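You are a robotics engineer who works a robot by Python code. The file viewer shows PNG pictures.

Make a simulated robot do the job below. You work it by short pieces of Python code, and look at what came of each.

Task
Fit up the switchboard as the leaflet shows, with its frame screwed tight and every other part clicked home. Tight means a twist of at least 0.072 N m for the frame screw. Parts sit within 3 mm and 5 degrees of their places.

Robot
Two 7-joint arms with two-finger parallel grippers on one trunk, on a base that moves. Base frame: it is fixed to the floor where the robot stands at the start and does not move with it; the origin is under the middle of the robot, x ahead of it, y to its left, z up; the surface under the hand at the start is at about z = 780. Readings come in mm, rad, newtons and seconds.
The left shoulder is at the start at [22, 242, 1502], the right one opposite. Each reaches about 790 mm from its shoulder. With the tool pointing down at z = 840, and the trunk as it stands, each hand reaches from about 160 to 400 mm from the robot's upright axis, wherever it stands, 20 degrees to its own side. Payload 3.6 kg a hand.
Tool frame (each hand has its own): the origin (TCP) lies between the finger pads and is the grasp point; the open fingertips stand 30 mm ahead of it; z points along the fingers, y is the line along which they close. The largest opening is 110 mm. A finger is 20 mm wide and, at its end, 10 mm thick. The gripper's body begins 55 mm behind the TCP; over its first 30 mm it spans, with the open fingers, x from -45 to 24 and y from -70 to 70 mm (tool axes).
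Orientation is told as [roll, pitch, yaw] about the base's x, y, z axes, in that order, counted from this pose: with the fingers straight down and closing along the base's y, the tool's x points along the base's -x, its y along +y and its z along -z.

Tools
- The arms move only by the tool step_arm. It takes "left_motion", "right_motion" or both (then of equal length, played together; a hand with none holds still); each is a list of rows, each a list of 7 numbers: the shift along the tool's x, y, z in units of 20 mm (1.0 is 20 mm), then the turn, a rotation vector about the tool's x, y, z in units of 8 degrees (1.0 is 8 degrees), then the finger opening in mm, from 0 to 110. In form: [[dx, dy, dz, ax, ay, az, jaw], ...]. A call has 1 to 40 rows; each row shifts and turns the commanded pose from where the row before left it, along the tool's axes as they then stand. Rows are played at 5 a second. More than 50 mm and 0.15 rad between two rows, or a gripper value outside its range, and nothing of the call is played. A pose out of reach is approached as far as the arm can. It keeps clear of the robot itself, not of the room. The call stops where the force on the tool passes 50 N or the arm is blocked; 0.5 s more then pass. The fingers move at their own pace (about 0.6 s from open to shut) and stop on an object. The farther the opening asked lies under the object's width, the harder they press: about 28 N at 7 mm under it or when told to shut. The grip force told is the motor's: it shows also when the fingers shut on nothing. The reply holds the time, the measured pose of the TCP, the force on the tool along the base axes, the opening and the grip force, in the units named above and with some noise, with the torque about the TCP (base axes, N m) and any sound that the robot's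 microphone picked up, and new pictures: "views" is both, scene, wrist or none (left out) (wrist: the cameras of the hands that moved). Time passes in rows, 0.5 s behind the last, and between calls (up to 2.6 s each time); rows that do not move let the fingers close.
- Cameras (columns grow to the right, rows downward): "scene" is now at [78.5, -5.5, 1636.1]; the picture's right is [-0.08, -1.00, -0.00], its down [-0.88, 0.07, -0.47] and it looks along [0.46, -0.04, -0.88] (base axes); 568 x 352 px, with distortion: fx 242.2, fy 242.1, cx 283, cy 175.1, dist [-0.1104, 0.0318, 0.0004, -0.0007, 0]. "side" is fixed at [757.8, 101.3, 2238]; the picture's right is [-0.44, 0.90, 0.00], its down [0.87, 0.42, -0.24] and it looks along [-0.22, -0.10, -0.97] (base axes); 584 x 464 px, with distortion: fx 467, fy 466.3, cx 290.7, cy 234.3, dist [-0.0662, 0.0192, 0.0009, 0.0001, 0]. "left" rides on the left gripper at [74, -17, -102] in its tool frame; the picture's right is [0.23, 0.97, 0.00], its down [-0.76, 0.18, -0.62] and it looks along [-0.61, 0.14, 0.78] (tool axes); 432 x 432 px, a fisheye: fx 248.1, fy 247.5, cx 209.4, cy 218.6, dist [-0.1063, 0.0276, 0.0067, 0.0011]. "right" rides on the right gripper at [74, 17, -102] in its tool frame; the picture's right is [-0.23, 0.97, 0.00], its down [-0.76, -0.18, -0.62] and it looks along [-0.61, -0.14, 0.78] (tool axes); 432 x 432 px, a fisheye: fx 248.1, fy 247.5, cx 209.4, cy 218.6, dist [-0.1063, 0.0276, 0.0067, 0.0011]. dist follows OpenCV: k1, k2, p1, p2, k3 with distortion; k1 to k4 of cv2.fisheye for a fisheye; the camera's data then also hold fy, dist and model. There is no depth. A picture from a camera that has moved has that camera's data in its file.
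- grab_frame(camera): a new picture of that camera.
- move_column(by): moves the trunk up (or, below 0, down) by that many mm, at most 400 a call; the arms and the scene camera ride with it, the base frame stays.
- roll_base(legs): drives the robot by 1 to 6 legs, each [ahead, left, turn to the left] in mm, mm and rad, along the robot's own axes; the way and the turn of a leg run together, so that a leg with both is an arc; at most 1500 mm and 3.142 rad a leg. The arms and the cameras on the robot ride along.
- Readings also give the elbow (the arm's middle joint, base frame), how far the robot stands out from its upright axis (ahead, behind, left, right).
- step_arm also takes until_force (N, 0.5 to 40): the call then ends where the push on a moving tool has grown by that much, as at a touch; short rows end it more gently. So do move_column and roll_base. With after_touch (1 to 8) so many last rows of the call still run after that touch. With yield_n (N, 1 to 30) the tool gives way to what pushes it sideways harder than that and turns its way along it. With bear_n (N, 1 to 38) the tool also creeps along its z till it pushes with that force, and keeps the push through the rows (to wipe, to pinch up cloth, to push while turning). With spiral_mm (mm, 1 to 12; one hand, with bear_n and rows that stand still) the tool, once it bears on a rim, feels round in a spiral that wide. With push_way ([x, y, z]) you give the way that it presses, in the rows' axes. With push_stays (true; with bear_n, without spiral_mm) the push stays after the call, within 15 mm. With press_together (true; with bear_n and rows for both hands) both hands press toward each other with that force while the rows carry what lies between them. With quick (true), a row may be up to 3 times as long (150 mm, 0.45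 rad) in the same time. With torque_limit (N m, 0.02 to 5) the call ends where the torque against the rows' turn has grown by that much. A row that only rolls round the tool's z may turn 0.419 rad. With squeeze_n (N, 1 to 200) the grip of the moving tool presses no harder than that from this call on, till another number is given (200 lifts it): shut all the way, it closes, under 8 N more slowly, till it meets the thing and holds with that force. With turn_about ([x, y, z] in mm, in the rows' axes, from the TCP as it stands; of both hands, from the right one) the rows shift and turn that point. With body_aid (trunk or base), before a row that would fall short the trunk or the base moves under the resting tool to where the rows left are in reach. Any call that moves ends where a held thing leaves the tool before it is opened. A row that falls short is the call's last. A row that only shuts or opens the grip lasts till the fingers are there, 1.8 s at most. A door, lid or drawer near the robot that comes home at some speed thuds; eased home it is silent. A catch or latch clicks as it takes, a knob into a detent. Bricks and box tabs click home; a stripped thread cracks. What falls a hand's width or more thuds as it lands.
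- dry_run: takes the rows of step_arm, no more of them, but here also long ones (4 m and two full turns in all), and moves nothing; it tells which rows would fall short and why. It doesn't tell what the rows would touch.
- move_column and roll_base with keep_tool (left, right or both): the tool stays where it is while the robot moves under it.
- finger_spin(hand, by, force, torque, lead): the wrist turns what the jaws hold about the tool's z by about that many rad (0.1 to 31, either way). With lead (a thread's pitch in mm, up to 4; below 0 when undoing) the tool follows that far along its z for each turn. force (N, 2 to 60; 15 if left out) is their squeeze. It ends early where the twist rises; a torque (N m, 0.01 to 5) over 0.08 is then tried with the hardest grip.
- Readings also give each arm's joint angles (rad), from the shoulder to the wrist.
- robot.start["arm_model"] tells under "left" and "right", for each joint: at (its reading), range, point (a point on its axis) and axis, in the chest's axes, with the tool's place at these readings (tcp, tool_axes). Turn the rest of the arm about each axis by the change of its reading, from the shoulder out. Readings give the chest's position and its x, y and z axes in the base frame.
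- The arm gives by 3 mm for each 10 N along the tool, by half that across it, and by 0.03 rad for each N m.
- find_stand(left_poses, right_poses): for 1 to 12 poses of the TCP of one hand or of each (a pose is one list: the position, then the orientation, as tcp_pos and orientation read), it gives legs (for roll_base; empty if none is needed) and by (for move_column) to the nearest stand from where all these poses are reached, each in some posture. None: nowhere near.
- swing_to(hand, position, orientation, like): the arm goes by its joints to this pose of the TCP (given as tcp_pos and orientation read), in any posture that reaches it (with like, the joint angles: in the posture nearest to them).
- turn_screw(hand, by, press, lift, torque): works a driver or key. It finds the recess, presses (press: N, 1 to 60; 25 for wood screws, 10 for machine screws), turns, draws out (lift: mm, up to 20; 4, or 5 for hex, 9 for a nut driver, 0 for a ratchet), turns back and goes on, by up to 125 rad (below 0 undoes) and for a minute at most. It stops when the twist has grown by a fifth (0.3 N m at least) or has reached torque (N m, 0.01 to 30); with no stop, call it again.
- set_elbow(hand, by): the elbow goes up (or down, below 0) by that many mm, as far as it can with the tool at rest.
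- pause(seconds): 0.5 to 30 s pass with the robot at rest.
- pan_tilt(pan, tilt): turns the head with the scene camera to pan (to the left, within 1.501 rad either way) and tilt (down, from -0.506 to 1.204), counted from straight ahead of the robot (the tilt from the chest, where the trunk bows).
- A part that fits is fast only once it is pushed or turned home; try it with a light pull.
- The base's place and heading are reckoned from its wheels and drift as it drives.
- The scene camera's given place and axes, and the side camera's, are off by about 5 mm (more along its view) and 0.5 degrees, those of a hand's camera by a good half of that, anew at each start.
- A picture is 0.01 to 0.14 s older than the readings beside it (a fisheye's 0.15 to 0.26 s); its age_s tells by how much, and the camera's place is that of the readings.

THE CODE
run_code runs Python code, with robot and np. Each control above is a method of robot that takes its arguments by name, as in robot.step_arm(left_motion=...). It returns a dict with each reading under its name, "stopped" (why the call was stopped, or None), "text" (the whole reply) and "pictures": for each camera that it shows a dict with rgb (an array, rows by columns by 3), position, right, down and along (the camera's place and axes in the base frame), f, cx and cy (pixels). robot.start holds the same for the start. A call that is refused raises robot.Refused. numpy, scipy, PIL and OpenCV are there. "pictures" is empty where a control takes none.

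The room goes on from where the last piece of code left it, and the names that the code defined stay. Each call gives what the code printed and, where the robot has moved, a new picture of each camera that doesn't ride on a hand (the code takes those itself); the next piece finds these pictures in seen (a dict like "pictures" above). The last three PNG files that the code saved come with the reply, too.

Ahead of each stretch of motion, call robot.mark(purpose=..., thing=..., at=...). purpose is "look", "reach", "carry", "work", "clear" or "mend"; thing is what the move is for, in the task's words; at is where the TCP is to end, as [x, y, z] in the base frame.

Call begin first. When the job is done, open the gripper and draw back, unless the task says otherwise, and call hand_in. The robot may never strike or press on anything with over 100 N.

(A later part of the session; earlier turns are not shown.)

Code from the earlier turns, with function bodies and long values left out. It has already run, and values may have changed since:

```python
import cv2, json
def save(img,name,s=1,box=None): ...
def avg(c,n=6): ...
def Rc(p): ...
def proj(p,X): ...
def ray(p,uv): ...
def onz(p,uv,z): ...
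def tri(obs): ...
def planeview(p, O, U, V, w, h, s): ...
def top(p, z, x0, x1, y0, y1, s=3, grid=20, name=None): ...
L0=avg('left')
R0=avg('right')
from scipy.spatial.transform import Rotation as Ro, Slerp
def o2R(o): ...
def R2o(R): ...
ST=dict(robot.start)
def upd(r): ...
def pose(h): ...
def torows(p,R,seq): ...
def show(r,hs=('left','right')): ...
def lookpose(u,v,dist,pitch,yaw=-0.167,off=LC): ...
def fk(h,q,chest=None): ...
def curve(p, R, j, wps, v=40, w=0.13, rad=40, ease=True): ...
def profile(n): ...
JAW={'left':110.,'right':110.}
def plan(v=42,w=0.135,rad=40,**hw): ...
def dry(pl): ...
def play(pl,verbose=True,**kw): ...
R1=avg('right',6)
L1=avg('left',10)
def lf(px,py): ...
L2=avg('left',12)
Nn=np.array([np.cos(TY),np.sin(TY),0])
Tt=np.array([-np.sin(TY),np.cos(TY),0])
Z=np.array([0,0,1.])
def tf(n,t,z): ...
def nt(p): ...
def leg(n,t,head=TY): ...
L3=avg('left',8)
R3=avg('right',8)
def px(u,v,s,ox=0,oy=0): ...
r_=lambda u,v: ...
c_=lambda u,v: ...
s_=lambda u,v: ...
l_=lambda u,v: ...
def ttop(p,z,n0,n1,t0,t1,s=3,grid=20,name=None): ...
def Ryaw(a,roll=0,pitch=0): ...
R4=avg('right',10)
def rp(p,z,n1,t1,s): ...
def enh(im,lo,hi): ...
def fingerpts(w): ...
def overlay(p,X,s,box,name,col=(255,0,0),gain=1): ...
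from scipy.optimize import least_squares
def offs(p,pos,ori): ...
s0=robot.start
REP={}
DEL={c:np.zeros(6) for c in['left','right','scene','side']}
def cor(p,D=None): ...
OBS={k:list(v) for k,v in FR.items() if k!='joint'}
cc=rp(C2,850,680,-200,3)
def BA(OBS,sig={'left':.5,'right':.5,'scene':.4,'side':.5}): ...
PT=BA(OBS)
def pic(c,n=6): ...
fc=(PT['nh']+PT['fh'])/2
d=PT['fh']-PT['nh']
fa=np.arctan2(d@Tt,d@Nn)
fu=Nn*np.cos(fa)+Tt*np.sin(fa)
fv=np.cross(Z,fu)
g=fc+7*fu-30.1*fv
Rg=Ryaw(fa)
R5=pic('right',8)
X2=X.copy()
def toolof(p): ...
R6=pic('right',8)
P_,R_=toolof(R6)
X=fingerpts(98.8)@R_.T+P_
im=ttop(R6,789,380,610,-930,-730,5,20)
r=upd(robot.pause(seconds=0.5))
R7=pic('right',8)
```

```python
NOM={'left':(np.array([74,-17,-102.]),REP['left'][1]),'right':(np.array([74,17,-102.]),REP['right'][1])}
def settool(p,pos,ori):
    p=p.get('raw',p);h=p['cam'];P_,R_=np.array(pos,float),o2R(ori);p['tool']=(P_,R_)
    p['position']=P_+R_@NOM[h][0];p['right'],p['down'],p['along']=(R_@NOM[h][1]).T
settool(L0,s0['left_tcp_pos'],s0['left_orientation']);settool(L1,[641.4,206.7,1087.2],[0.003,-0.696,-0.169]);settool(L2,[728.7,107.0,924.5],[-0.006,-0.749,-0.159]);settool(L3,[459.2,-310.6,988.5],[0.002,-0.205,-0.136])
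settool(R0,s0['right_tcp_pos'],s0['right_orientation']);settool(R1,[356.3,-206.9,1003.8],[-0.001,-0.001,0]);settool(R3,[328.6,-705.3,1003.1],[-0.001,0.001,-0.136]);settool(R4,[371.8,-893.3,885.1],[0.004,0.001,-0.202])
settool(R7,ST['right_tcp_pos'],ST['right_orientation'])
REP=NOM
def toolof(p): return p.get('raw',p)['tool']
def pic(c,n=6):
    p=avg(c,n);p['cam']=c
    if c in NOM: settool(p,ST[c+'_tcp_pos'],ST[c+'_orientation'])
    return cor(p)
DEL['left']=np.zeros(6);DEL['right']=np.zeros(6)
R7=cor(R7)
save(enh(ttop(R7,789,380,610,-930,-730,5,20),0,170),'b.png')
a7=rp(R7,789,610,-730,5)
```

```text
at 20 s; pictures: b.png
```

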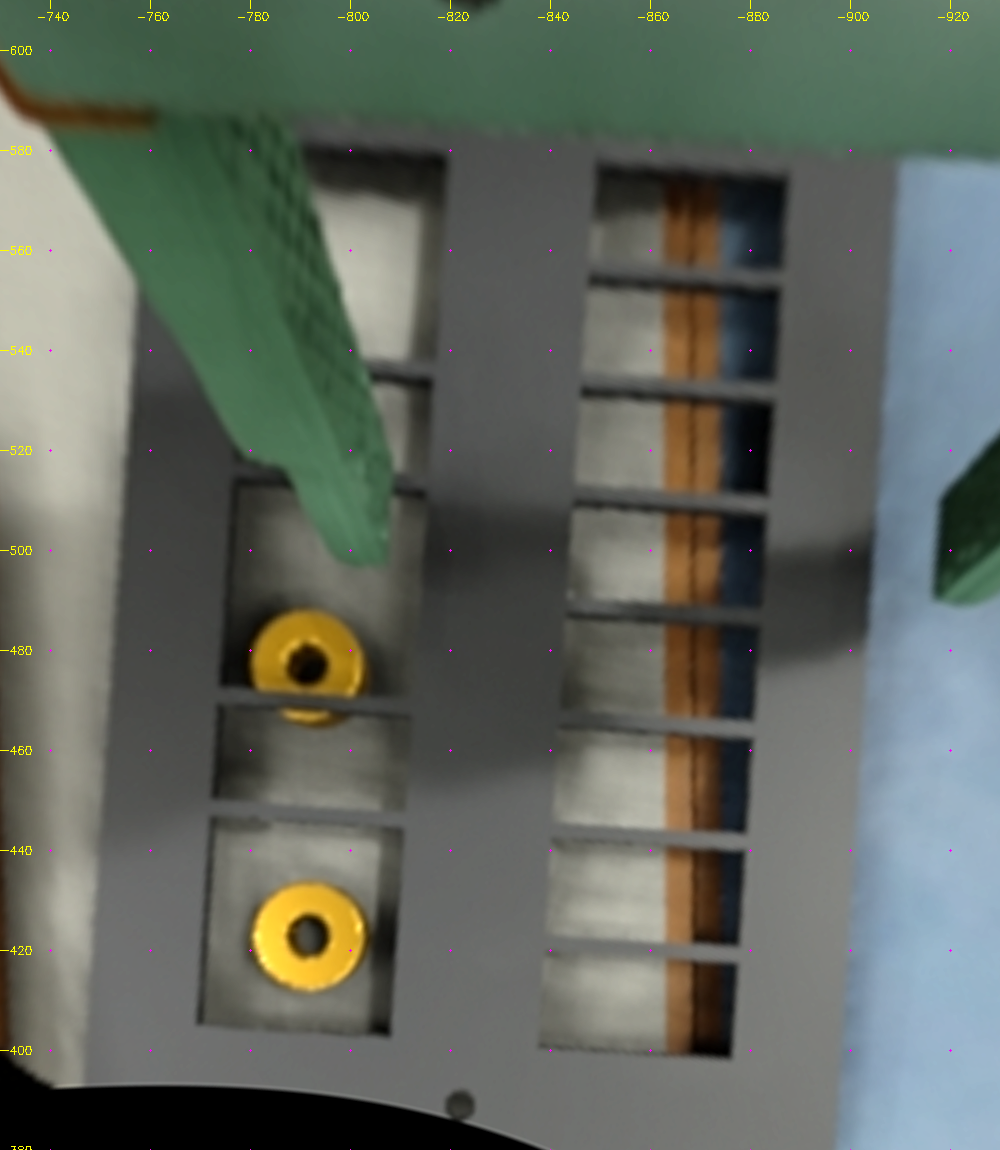

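```python
OBS['nh'].append(a7(459,1105));OBS['w3'].append(a7(308,935));OBS['w2'].append(a7(307,664));OBS['5NR'].append(a7(390,1036));OBS['5FR'].append(a7(446,156));OBS['8NR'].append(a7(732,1058))
PT=BA(OBS)
for k in PT:print(k,nt(PT[k]))
fc=(PT['nh']+PT['fh'])/2;d=PT['fh']-PT['nh'];fa=np.arctan2(d@Tt,d@Nn);print(nt(fc),fa)
fu=Nn*np.cos(fa)+Tt*np.sin(fa);fv=np.cross(Z,fu)
R7=cor(R7);P_,R_=toolof(R7);print('tcp uv',(P_-fc)@fu,(P_-fc)@fv)
X=fingerpts(98.8)@R_.T+P_
im=ttop(R7,789,380,610,-930,-730,5,20)
for q in nt(X): cv2.circle(im,(int((-730-q[1])*5),int((610-q[0])*5)),3,(255,0,0),-1)
save(enh(im,0,170),'b.png')
```

```text
left [-0.06 -0.32  2.51  1.51 -2.28 -0.5 ]
right [ 0.09 -1.53  1.53 -6.52  1.76  1.62]
scene [ 3.41 -2.1   8.    8.36  5.59  3.55]
side [ 1.39  2.36  0.78 -4.3   5.04  0.1 ]
rms 0.5809583180380955
left true in tool [ 72.71 -16.76 -99.84]
right true in tool [ 74.21  17.15 -99.85]
nh [ 389.75 -821.74  788.1 ]
fh [ 590.34 -834.85  789.54]
NL [ 385.36 -746.78  789.62]
NR [ 374.41 -895.92  786.94]
FL [ 604.05 -761.87  790.25]
5NR [ 403.58 -807.99  788.14]
5FR [ 577.55 -819.5   789.95]
8NR [ 399.12 -876.11  787.25]
w3 [ 423.47 -790.8   785.15]
w2 [ 478.34 -790.65  785.62]
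lidFR [ 493.32 -705.98  794.37]
w4 [ 368.23 -789.92  786.51]
lidNR [ 378.06 -710.79  793.15]
lidFL [ 487.26 -542.36  793.14]
bossR [ 435.9  -449.84  835.57]
boxFR [ 509.56 -460.1   836.29]
bossL [ 440.43 -248.48  836.25]
boxFL [ 514.04 -241.03  839.29]
blk [ 678.58 -294.67  792.97]
blk2 [ 652.37 -322.06  791.4 ]
[ 490.04 -828.3   788.82] -0.06529092582673417
tcp uv 8.641871178895627 -30.830247237318062
at 20 s; pictures: b.png
```

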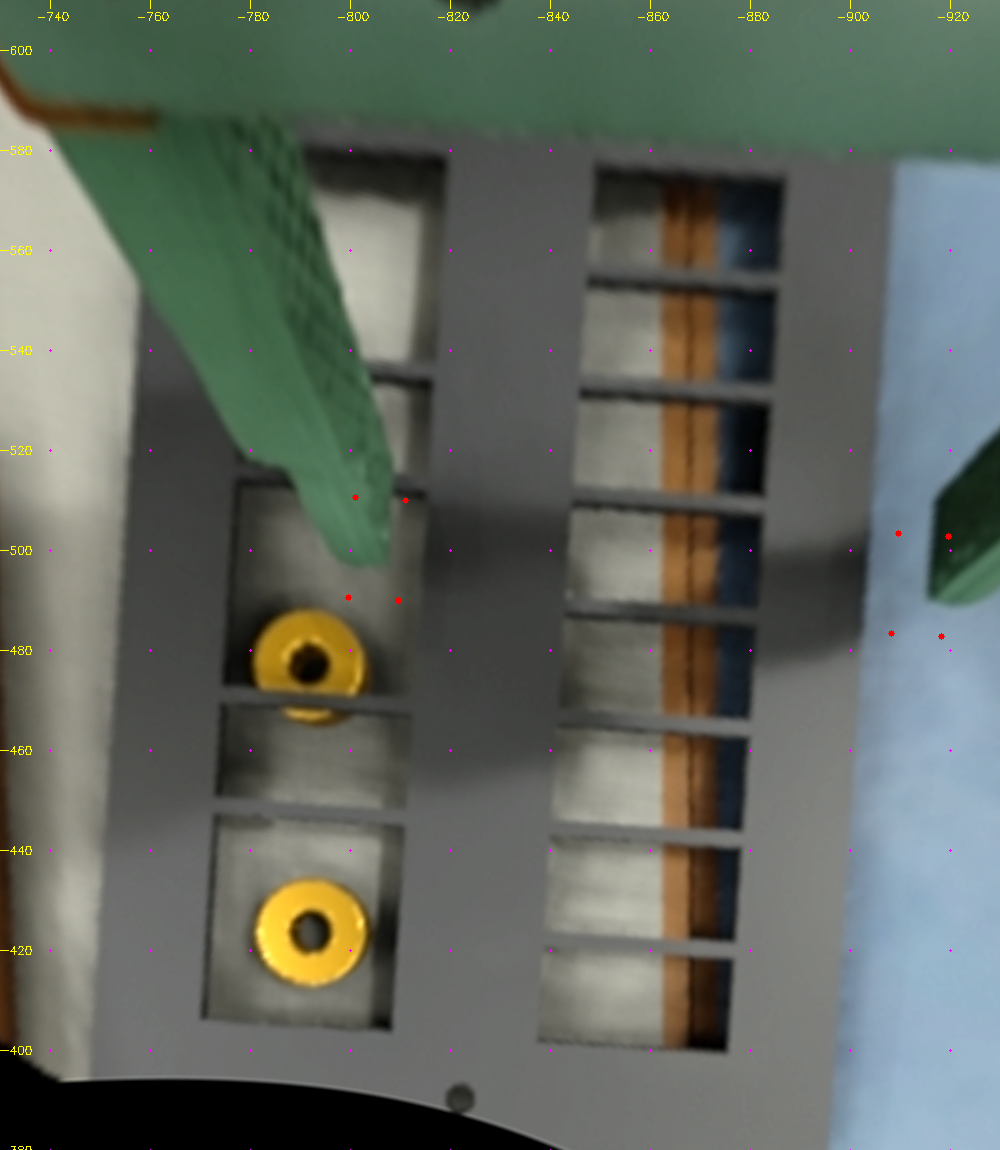

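```python
def lin(h,p1,R1=None,j=None,n=None,step=4):
    p0,R0_=pose(h);R1=R0_ if R1 is None else R1;j=JAW[h] if j is None else j
    n=n or max(1,int(np.ceil(np.linalg.norm(np.array(p1)-p0)/step)))
    rv=Ro.from_matrix(R0_.T@R1).as_rotvec()
    return [(p0+(np.array(p1)-p0)*s,R0_@Ro.from_rotvec(rv*s).as_matrix(),j) for s in np.arange(1,n+1)/n]
def still(h,n=1,j=None,**kw):
    if j is not None: JAW[h]=j
    r=upd(robot.step_arm(**{h+'_motion':[[0,0,0,0,0,0,JAW[h]]]*n,'views':'none',**kw}));return r
g=fc+7*fu-30.1*fv;g[2]=823;Rg=Ryaw(fa)
sq=lin('right',g,Rg,n=2)+[(g-Z*2*k,Rg,98) for k in range(1,10)]
r=play({'right':sq},until_force=2.5)
```

```text
t 23.1 stopped: stopped in row 11 (right hand): the force on the tool changed by as much as was asked; the commanded pose now lies on the row's line, as far along as the tool got
  right [373.6, -918.7, 810.2] [-0.001, 0.001, -0.203] F [-1.1, -0.5, 2.4] T [0.1, -0.01, 0.05] w 98.7 g 0.1
  | right joints allow a turn about the tool's z of: [1.92, -3.84] | stopped in row 11 (right hand): the force on the tool changed by as much as was asked; the commanded pose now lies on the row's line, as far along as the tool got
at 23 s; pictures: scene, side
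```

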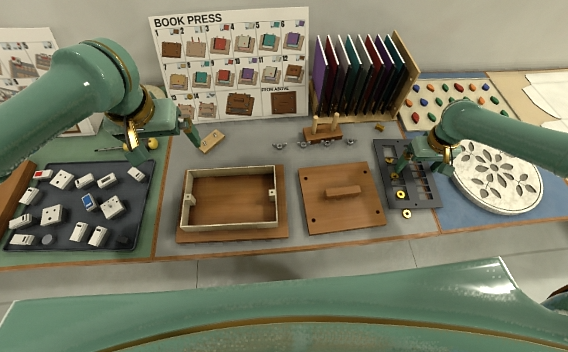

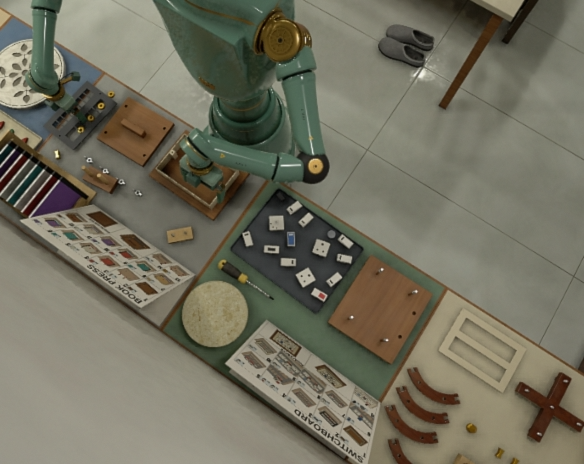

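```python
r=upd(robot.step_arm(right_motion=[[0,0,-2.6/20,0,0,0,98],[0,0,0,0,0,0,80],[0,0,0,0,0,0,80],[0,0,0,0,0,0,80]],views='none'));JAW['right']=80;show(r,['right'])
R8=pic('right',8);save(enh(R8['rgb'],0,180),'a.png',2.5,(0,0,432,300))
```

```text
t 24.2 stopped: None
  right [373.6, -919.2, 812.0] [0.001, -0.004, -0.205] F [0.6, 0.3, 0.6] T [-0.01, 0.01, 0.0] w 88.8 g 25.1
  | right joints allow a turn about the tool's z of: [1.92, -3.84]
at 24 s; pictures: scene, side, a.png
```

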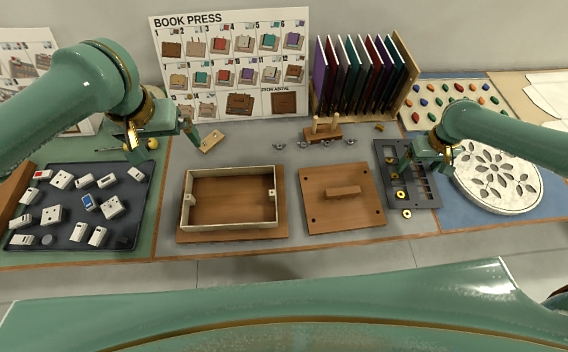

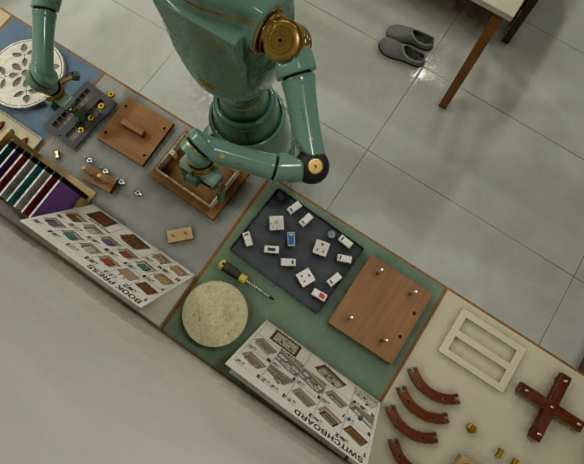

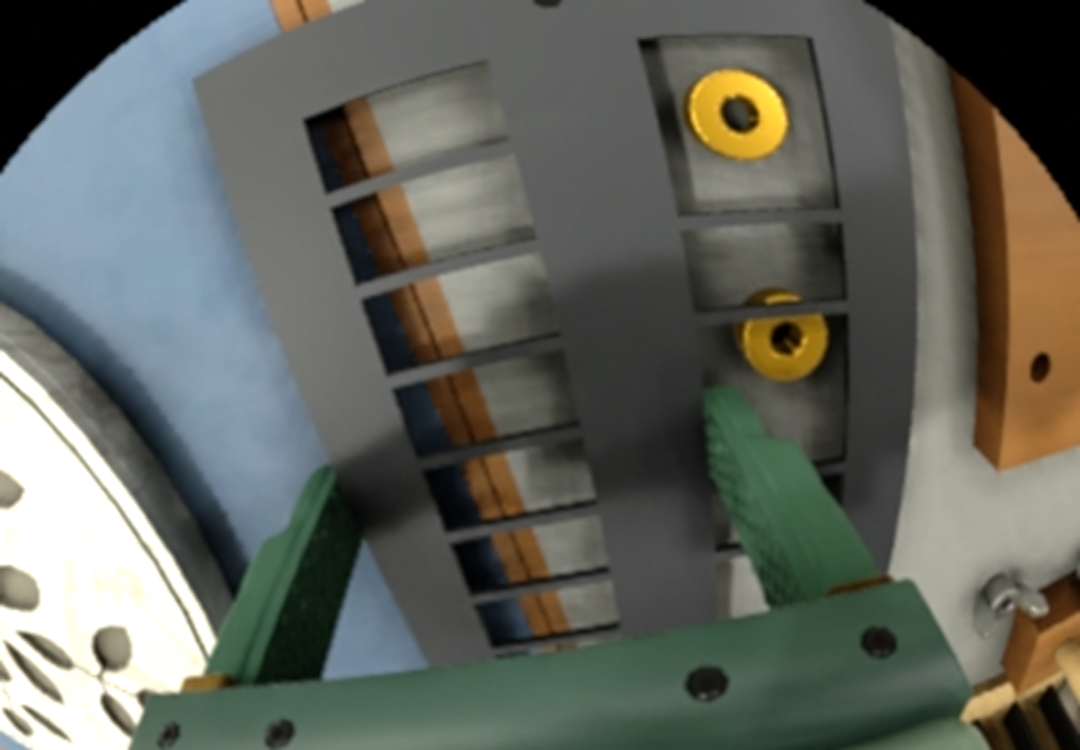

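```python
bc=(PT['bossL']+PT['bossR'])/2;d=PT['bossL']-PT['bossR'];ba=np.arctan2(-(d@Nn),d@Tt);print(nt(bc),ba)
def boxaxes(): 
    bn=Nn*np.cos(ba)+Tt*np.sin(ba);return bn,np.cross(Z,bn)
bn,bt=boxaxes()
p0,R0r=pose('right')
tgt=bc+30.1*bn+7*bt;tgt[2]=895
Rt=Ryaw(ba+np.pi/2)
mid=tf(470,-700,935)
pl1=plan(v=20,right=[(p0+Z*45,R0r,80)])
pl=plan(v=34,w=0.11,rad=45,right=[(p0+Z*115,R0r,80),(tf(462,-450,935),Ryaw(ba+np.pi/2-0.2),80),(tgt,Rt,80)],left=[(tf(510,-150,975),Ryaw(-0.9),40),(tf(510,-165,905),Ryaw(-1.3),22)])
print(len(pl['right']),dry(pl))
```

```text
[ 438.17 -349.16  835.91] -0.02249450484180256
21 every row is in reach
at 24 s; pictures: scene, side
```

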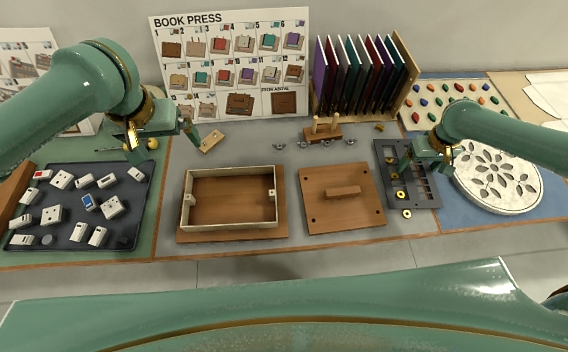

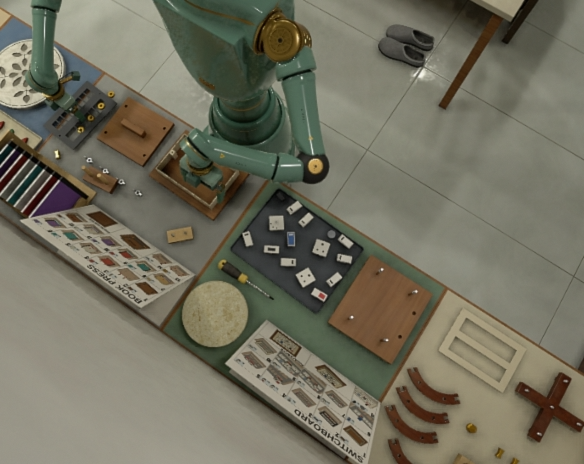

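```python
robot.mark(purpose='carry',thing='frame',at=[tgt[0],tgt[1],863])
r=play(plan(v=12,right=[(p0+Z*30,R0r,80)]))
R9=pic('right',8);save(enh(R9['rgb'],0,180),'a.png',2.5,(0,0,432,300))
C4=pic('scene');save(enh(C4['rgb'],10,160),'b.png',10,(360,125,465,225))
```

```text
t 25.7 stopped: None
  right [373.2, -919.4, 842.5] [-0.001, -0.004, -0.205] F [0.0, 0.3, -0.6] T [0.02, 0.03, -0.01] w 88.8 g 25.7
  | right joints allow a turn about the tool's z of: [1.92, -3.84]
at 26 s; pictures: scene, side, a.png, b.png
```

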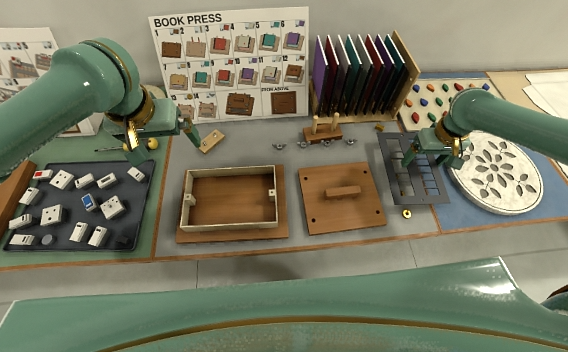

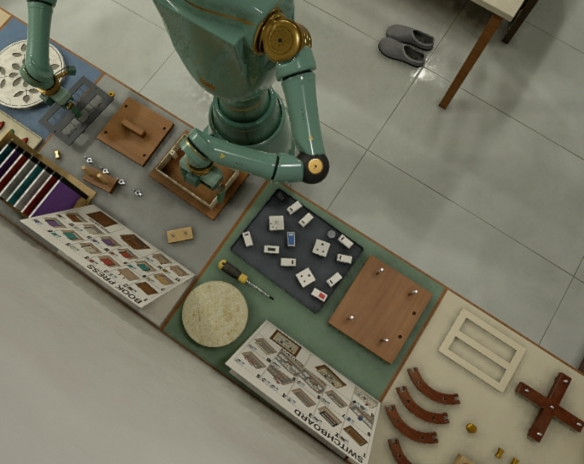

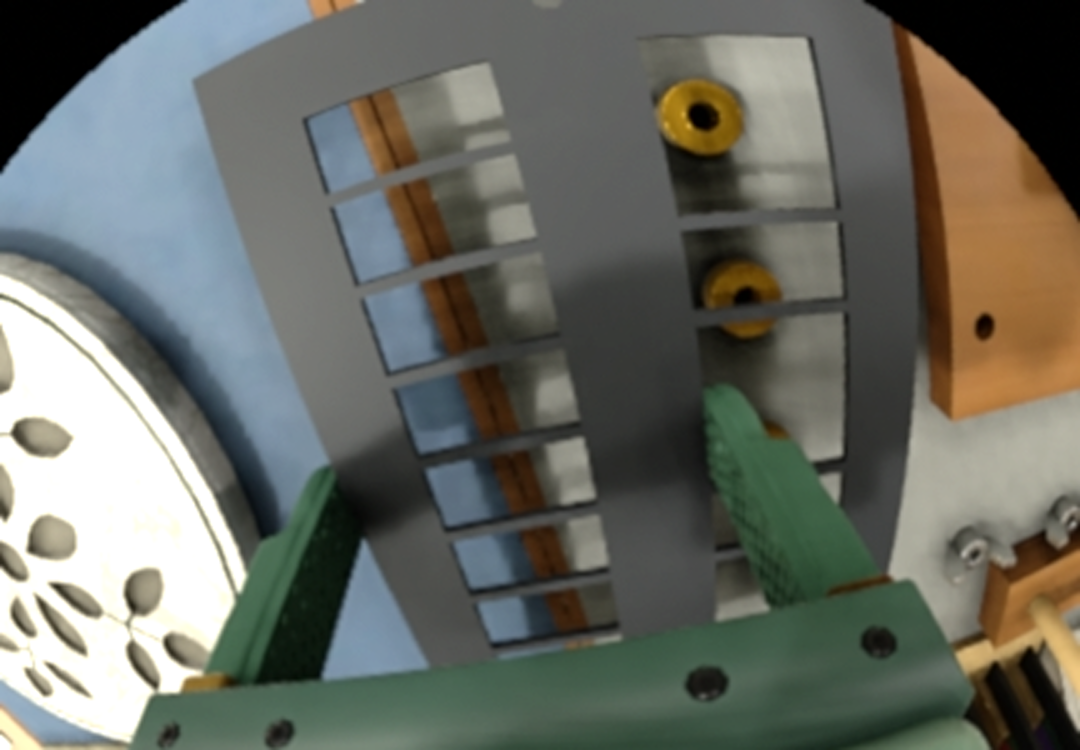

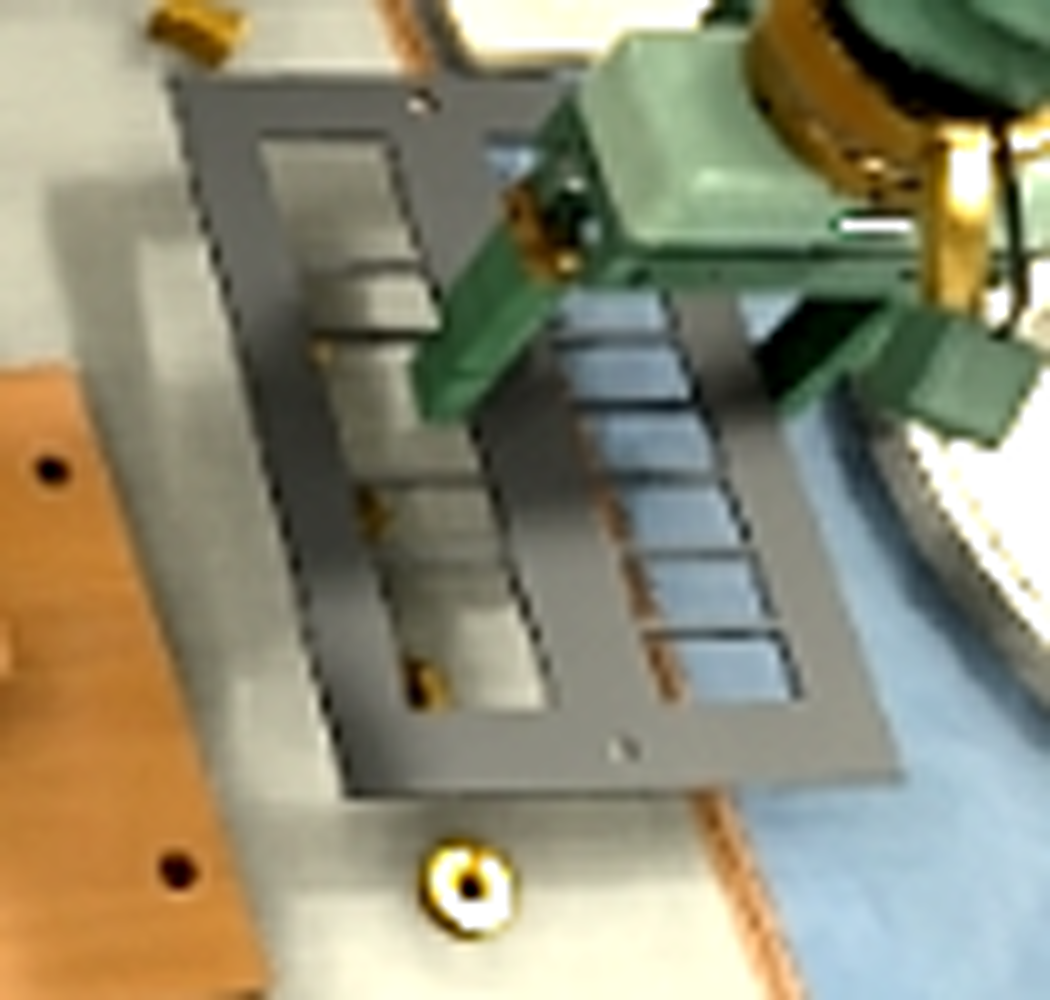

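```python
tgt[2]=890
pl=plan(v=34,w=0.11,rad=45,right=[(p0+Z*115,R0r,80),(tf(462,-450,932),Ryaw(ba+np.pi/2-0.2),80),(tgt,Rt,80)],left=[(tf(510,-150,970),Ryaw(-0.9),40),(tf(505,-165,905),Ryaw(-1.35),22)])
for h in pl: pl[h].append(pl[h][-1])
print(dry(pl))
r=play(pl)
L4=pic('left',8);R10=pic('right',8);C5=pic('scene')
save(L4['rgb'],'a.png',2.5,(0,0,432,300));save(R10['rgb'],'b.png',2.5,(0,0,432,300))
```

```text
every row is in reach
t 30.8 stopped: None
  right [417.9, -402.5, 889.6] [0.0, -0.002, 1.411] F [-0.3, -0.5, -0.6] T [0.0, 0.01, 0.0] w 88.8 g 25.3
  left [477.3, -231.8, 905.0] [-0.003, -0.001, -1.486] F [0.1, 0.8, -0.6] T [-0.01, 0.0, 0.0] w 21.9 g 0.1
  | left joints allow a turn about the tool's z of: [3.316, -2.793] | right joints allow a turn about the tool's z of: [2.443, -3.491]
at 31 s; pictures: scene, side, a.png, b.png
```

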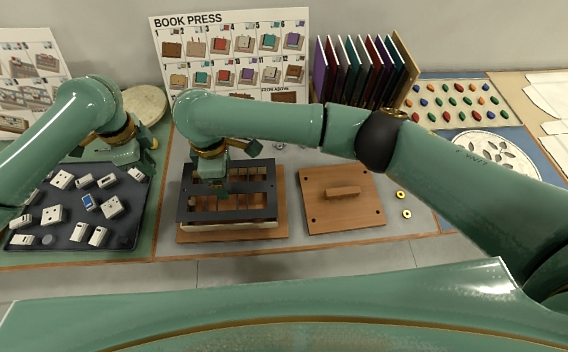

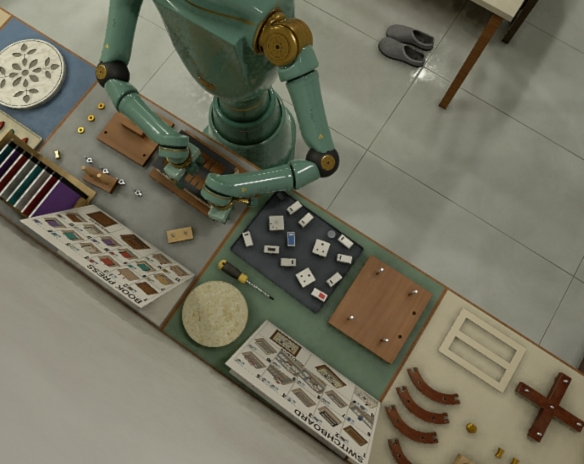

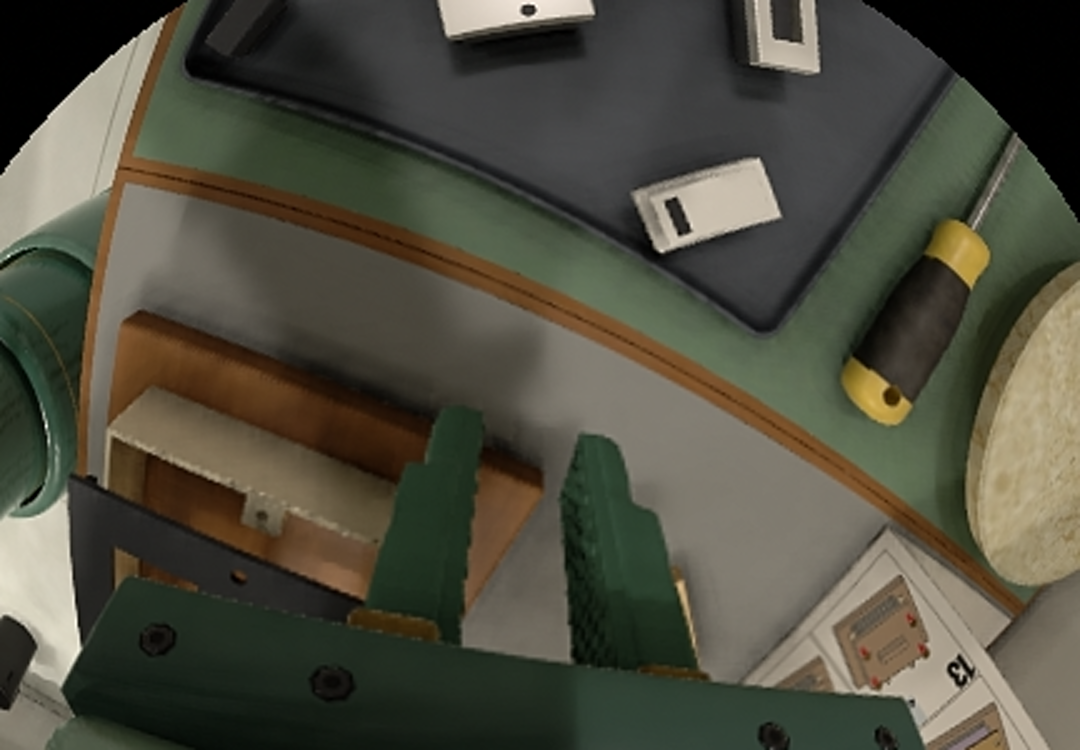

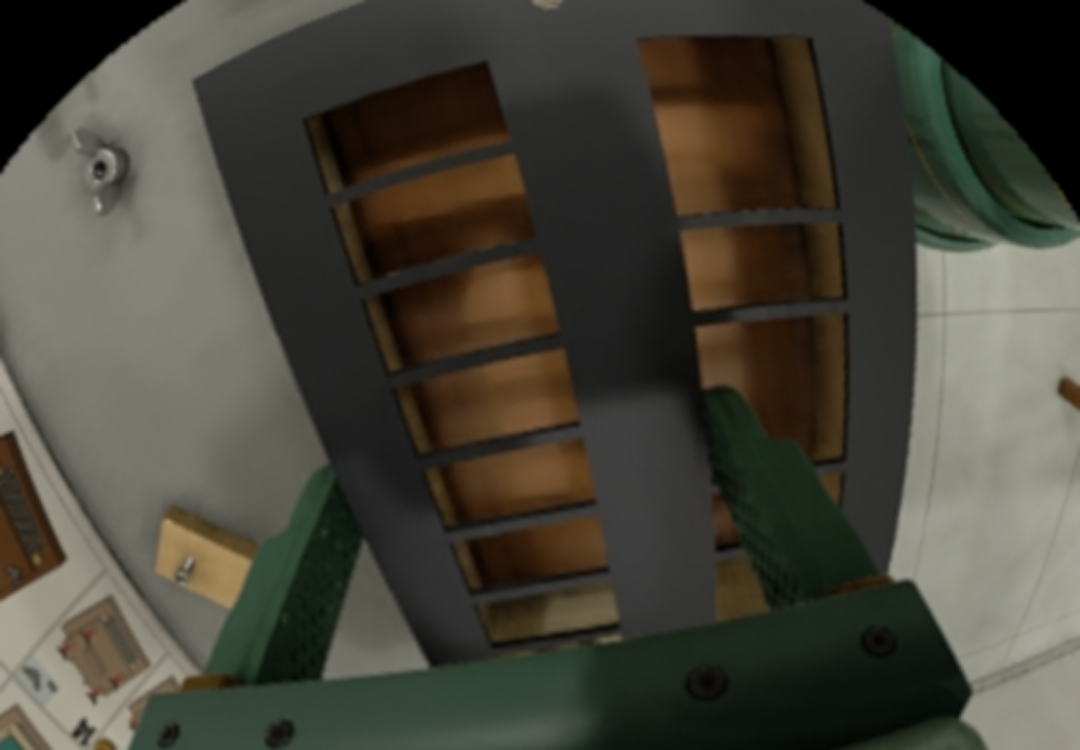

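```python
save(enh(L4['rgb'],0,170),'a.png',9,(20,145,160,260))
zf=ST['right_tcp_pos'][2]-23.5
save(enh(ttop(R10,zf,350,525,-470,-270,6,20),0,130),'b.png');b10=rp(R10,zf,525,-270,6);print(zf)
save(enh(R10['rgb'],0,130),'c.png',8,(170,225,310,280))
```

```text
866.1
at 31 s; pictures: a.png, b.png, c.png
```

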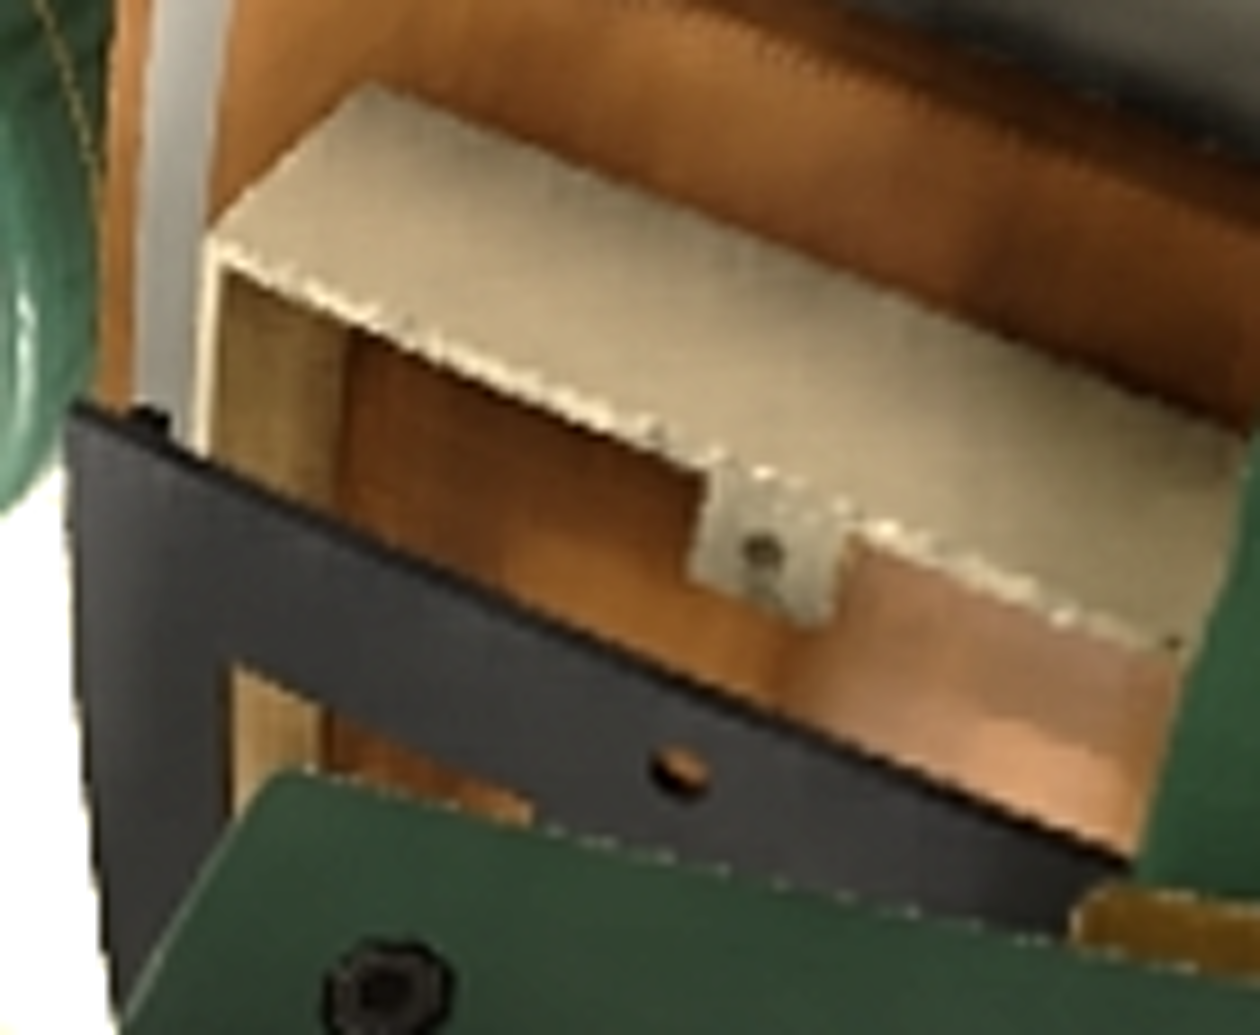

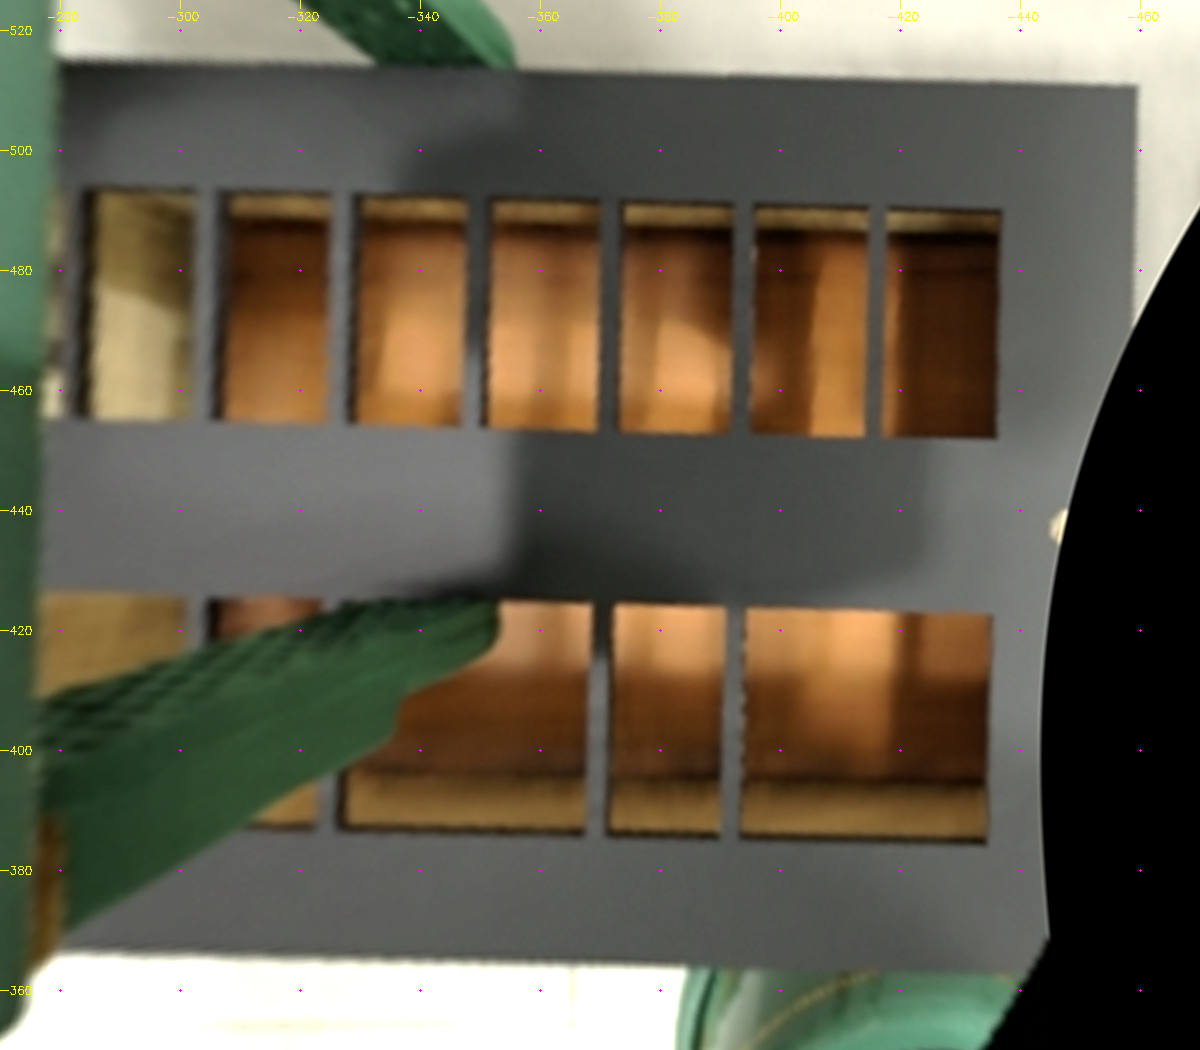

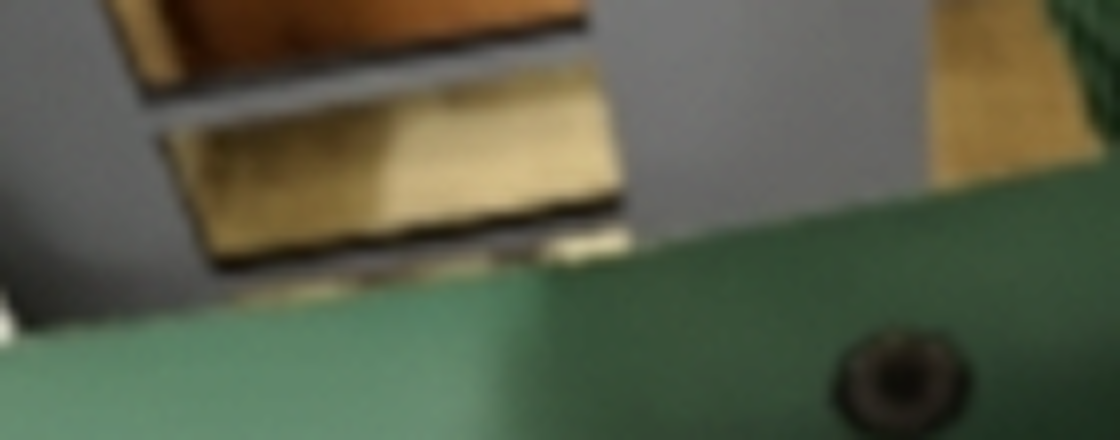

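```python
l4=lambda u,v:(L4,px(u,v,9,20,145))
OBS['bossL'].append(l4(762,551));OBS['boxNL']=[l4(208,230),cc(99,980)]
OBS['blk']+=[(R10,px(173,505,2.5))] if False else []
PT=BA(OBS)
for k in['bossL','bossR','boxNL','boxFL','boxFR']:print(k,nt(PT[k]))
L4=cor(L4);R10=cor(R10)
def fpts(x):
    P,rib,v0,v1=x;e=4*P-rib/2
    return [((-110,74.7),b10(1137,86)),((-e,v1),b10(1002,209)),((-e,v0),b10(997,439)),((-3*P-rib/2,v0),b10(883,437)),((-3*P-rib/2,v1),b10(886,206)),
    ((-P+rib/2,v1),b10(602,199)),((-P+rib/2,v0),b10(598,432)),((2*P+rib/2,v1),b10(197,187)),((2*P+rib/2,v0),b10(192,421)),
    ((-e,-v0),b10(993,613)),((-e,-v1),b10(987,845)),((-2*P-rib/2,-v0),b10(744,606)),((-2*P-rib/2,-v1),b10(738,840)),((-P+rib/2,-v0),b10(594,602)),((-P+rib/2,-v1),b10(586,837)),((P-rib/2,-v1),b10(338,831)),
    ((110,-74.7),l4(66,420)),((100.6,0),l4(680,772)),((e,-v1),l4(222,668))]
def fX(x,ab):
    M=Ro.from_euler('xyz',[x[3],x[4],x[5]]).as_matrix();q=M@np.array([ab[1],ab[0],0])+x[:3];return tf(*q)
def res(x):
    o=[]
    for ab,(p,uv) in fpts(x[6:]): o+=list(proj(cor(p),fX(x,ab))[0]-uv)
    return np.array(o)
sol=least_squares(res,[438,-349,866,0,0,-0.02,22.3,2.7,15,53]);x=sol.x;print(np.round(x,4),x[3:6]*1000);print(sol.fun.reshape(-1,2).T)
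for ab in[(100.6,0),(-100.6,0)]:print(nt(fX(x,ab)))
print('boss from L4 at 836',nt(onz(L4,l4(762,551)[1],836)),'hole from L4',nt(onz(L4,l4(680,772)[1],fX(x,(100.6,0))[2])))
```

```text
left [ 0.1   0.3   1.07  3.31  1.93 -0.28]
right [ 0.04 -1.31  1.36 -5.12  2.07  0.39]
scene [ 5.23 -1.4   5.44  8.01  1.79  0.91]
side [ 1.89  2.6   0.03 -3.68  5.32 -1.08]
rms 0.6771547264863766
left true in tool [  73.14  -16.7  -101.35]
right true in tool [  74.16   17.08 -100.12]
bossL [ 438.54 -247.26  835.73]
bossR [ 435.19 -449.71  835.57]
boxNL [ 363.86 -234.8   835.61]
boxFL [ 512.18 -240.15  841.25]
boxFR [ 509.14 -459.87  836.1 ]
[ 439.12 -348.6   866.48    0.01    0.     -0.02   22.26    2.97   14.43   53.29] [ 11.41   3.75 -20.91]
[[-0.05  0.04  0.38  0.26 -0.09 -0.21 -0.22  0.09  0.24 -0.37 -0.36  0.28 -0.04  0.65  0.15  0.58  0.47  0.45  0.68]
 [ 0.11  0.19  0.1   0.38 -0.16 -0.07  0.34 -0.21 -0.06  0.13 -0.2  -0.22 -0.36  0.2  -0.39  0.4   0.46  0.24 -0.22]]
[ 441.23 -248.03  867.63]
[ 437.02 -449.17  865.33]
boss from L4 at 836 [[ 438.04 -246.74  836.  ]] hole from L4 [[ 440.79 -247.96  867.63]]
at 31 s; pictures: none, as the robot has not moved
```

```python
BN=np.array([Nn,Tt,Z]).T
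Mf=BN@Ro.from_euler('xyz',x[3:6]).as_matrix();Pf=tf(*x[:3])
P_,R_=toolof(R10);fh_p=R_.T@(Pf-P_);fh_R=R_.T@Mf   # frame in hand
bL=tf(438.4,-247.2,835.7);bR=tf(435.3,-449.6,835.7)
bc=(bL+bR)/2;d=bL-bR;ba=np.arctan2(-(d@Nn),d@Tt);bn,bt=boxaxes();print(nt(bc),ba)
def frame_to(dz,dn=0,dt=0,da=0):
    M=BN@Ro.from_euler('z',ba+da).as_matrix();R=M@fh_R.T;return bc+Z*(2.5+dz)+dn*bn+dt*bt-R@fh_p,R
p1,R1_=frame_to(8,0.3);print(p1,R2o(R1_))
pl=plan(v=10,right=[(p1,R1_,80)]);pl['right'].append(pl['right'][-1])
r=play(pl)
L5=pic('left',8);R11=pic('right',8)
save(enh(L5['rgb'],0,170),'a.png',9,(20,145,160,260))
```

```text
[ 436.85 -348.4   835.7 ] -0.015315008045567572
[ 415.91 -401.59  869.34] [-0.    0.01  1.42]
t 32.2 stopped: None
  right [417.1, -402.6, 869.7] [-0.001, 0.006, 1.416] F [-0.2, -0.1, -1.4] T [0.01, 0.0, 0.02] w 88.8 g 24.6
  | right joints allow a turn about the tool's z of: [2.618, -3.316]
at 32 s; pictures: scene, side, a.png
```

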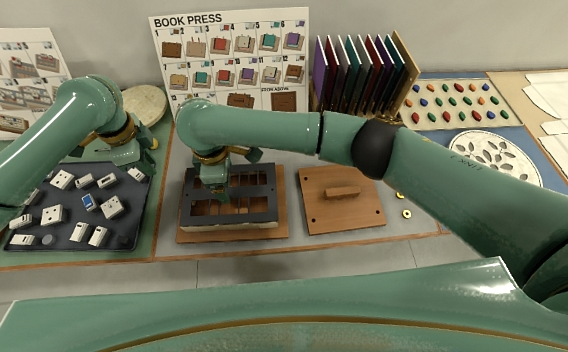

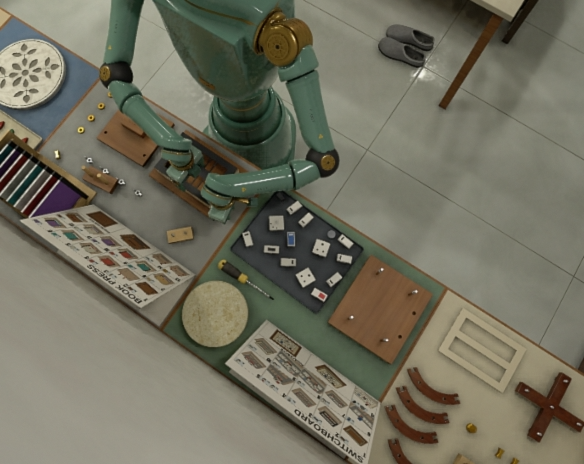

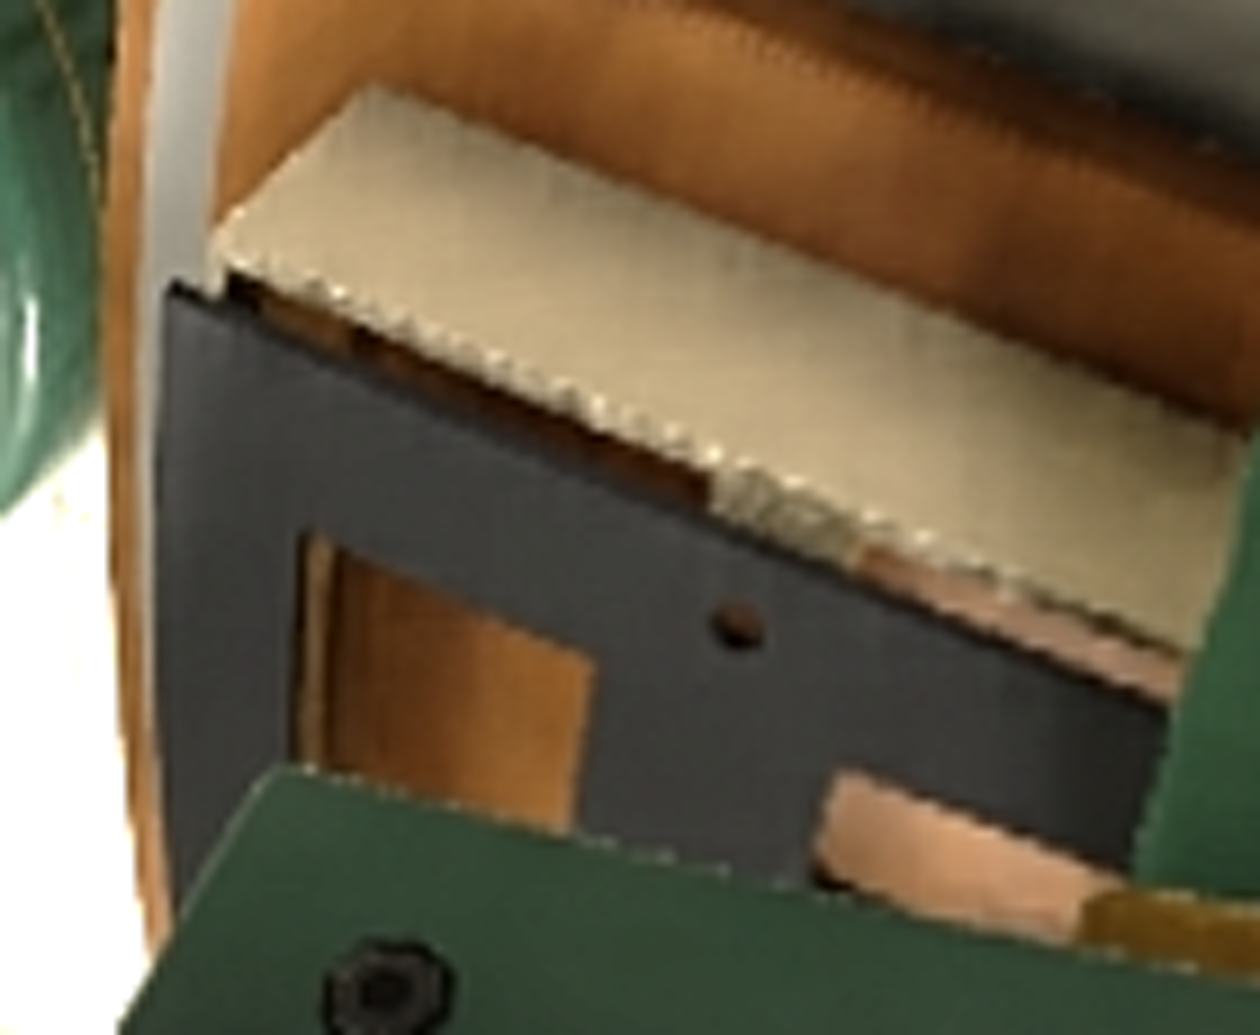

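```python
print('prev target',tgt)
l5=lambda u,v:px(u,v,9,20,145)
P_,R_=toolof(R11);Pf=P_+R_@fh_p;Mf=R_@fh_R
hl=Pf+Mf@[0,100.6,0];hr=Pf+Mf@[0,-100.6,0];print(nt(hl),nt(hr))
print('hole L5',nt(onz(L5,l5(738,626),hl[2])),'corner',nt(onz(L5,l5(166,302),hl[2])),'box corner',nt(onz(L5,l5(212,231),835.7)),'boss',nt(onz(L5,l5(766,552),835.7)))
print(cv2.phaseCorrelate(L5['rgb'][20:148,60:188].mean(2),L4['rgb'][20:148,60:188].mean(2)),ST['left_tcp_pos'],ST['left_orientation'],toolof(L4)[0])
```

```text
prev target [ 417.21 -403.6   890.  ]
[ 440.   -248.56  846.96] [ 436.8  -449.73  846.27]
hole L5 [[ 439.46 -247.53  846.96]] corner [[ 365.45 -236.46  846.96]] box corner [[ 364.28 -234.64  835.7 ]] boss [[ 438.45 -247.03  835.7 ]]
((-0.11378153287290615, -0.2654446486827169), 0.9074315965877049) [477.3, -231.9, 905.0] [-0.003, -0.001, -1.486] [ 477.3 -231.8  905. ]
at 32 s; pictures: none, as the robot has not moved
```

```python
p,R=pose('right');q=p-1.1*bn+0.5*bt
sq=[(q-Z*1.5*k,R,80) for k in range(0,9)]
r=play({'right':sq},until_force=3)
print(nt(pose('right')[0]),nt(frame_to(0)[0]))
L6=pic('left',8);save(enh(L6['rgb'],0,170),'a.png',9,(20,145,160,260))
```

```text
t 33.7 stopped: stopped in row 5 (right hand): the force on the tool changed by as much as was asked; the commanded pose now lies on the row's line, as far along as the tool got
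  right [414.8, -400.2, 867.8] [0.0, 0.007, 1.414] F [0.3, 0.4, -1.3] T [0.05, -0.01, -0.06] w 88.8 g 25.0
  | right joints allow a turn about the tool's z of: [2.618, -3.316] | stopped in row 5 (right hand): the force on the tool changed by as much as was asked; the commanded pose now lies on the row's line, as far along as the tool got
[ 465.57 -339.8   867.8 ] [ 466.56 -341.02  861.34]
at 34 s; pictures: scene, side, a.png
```

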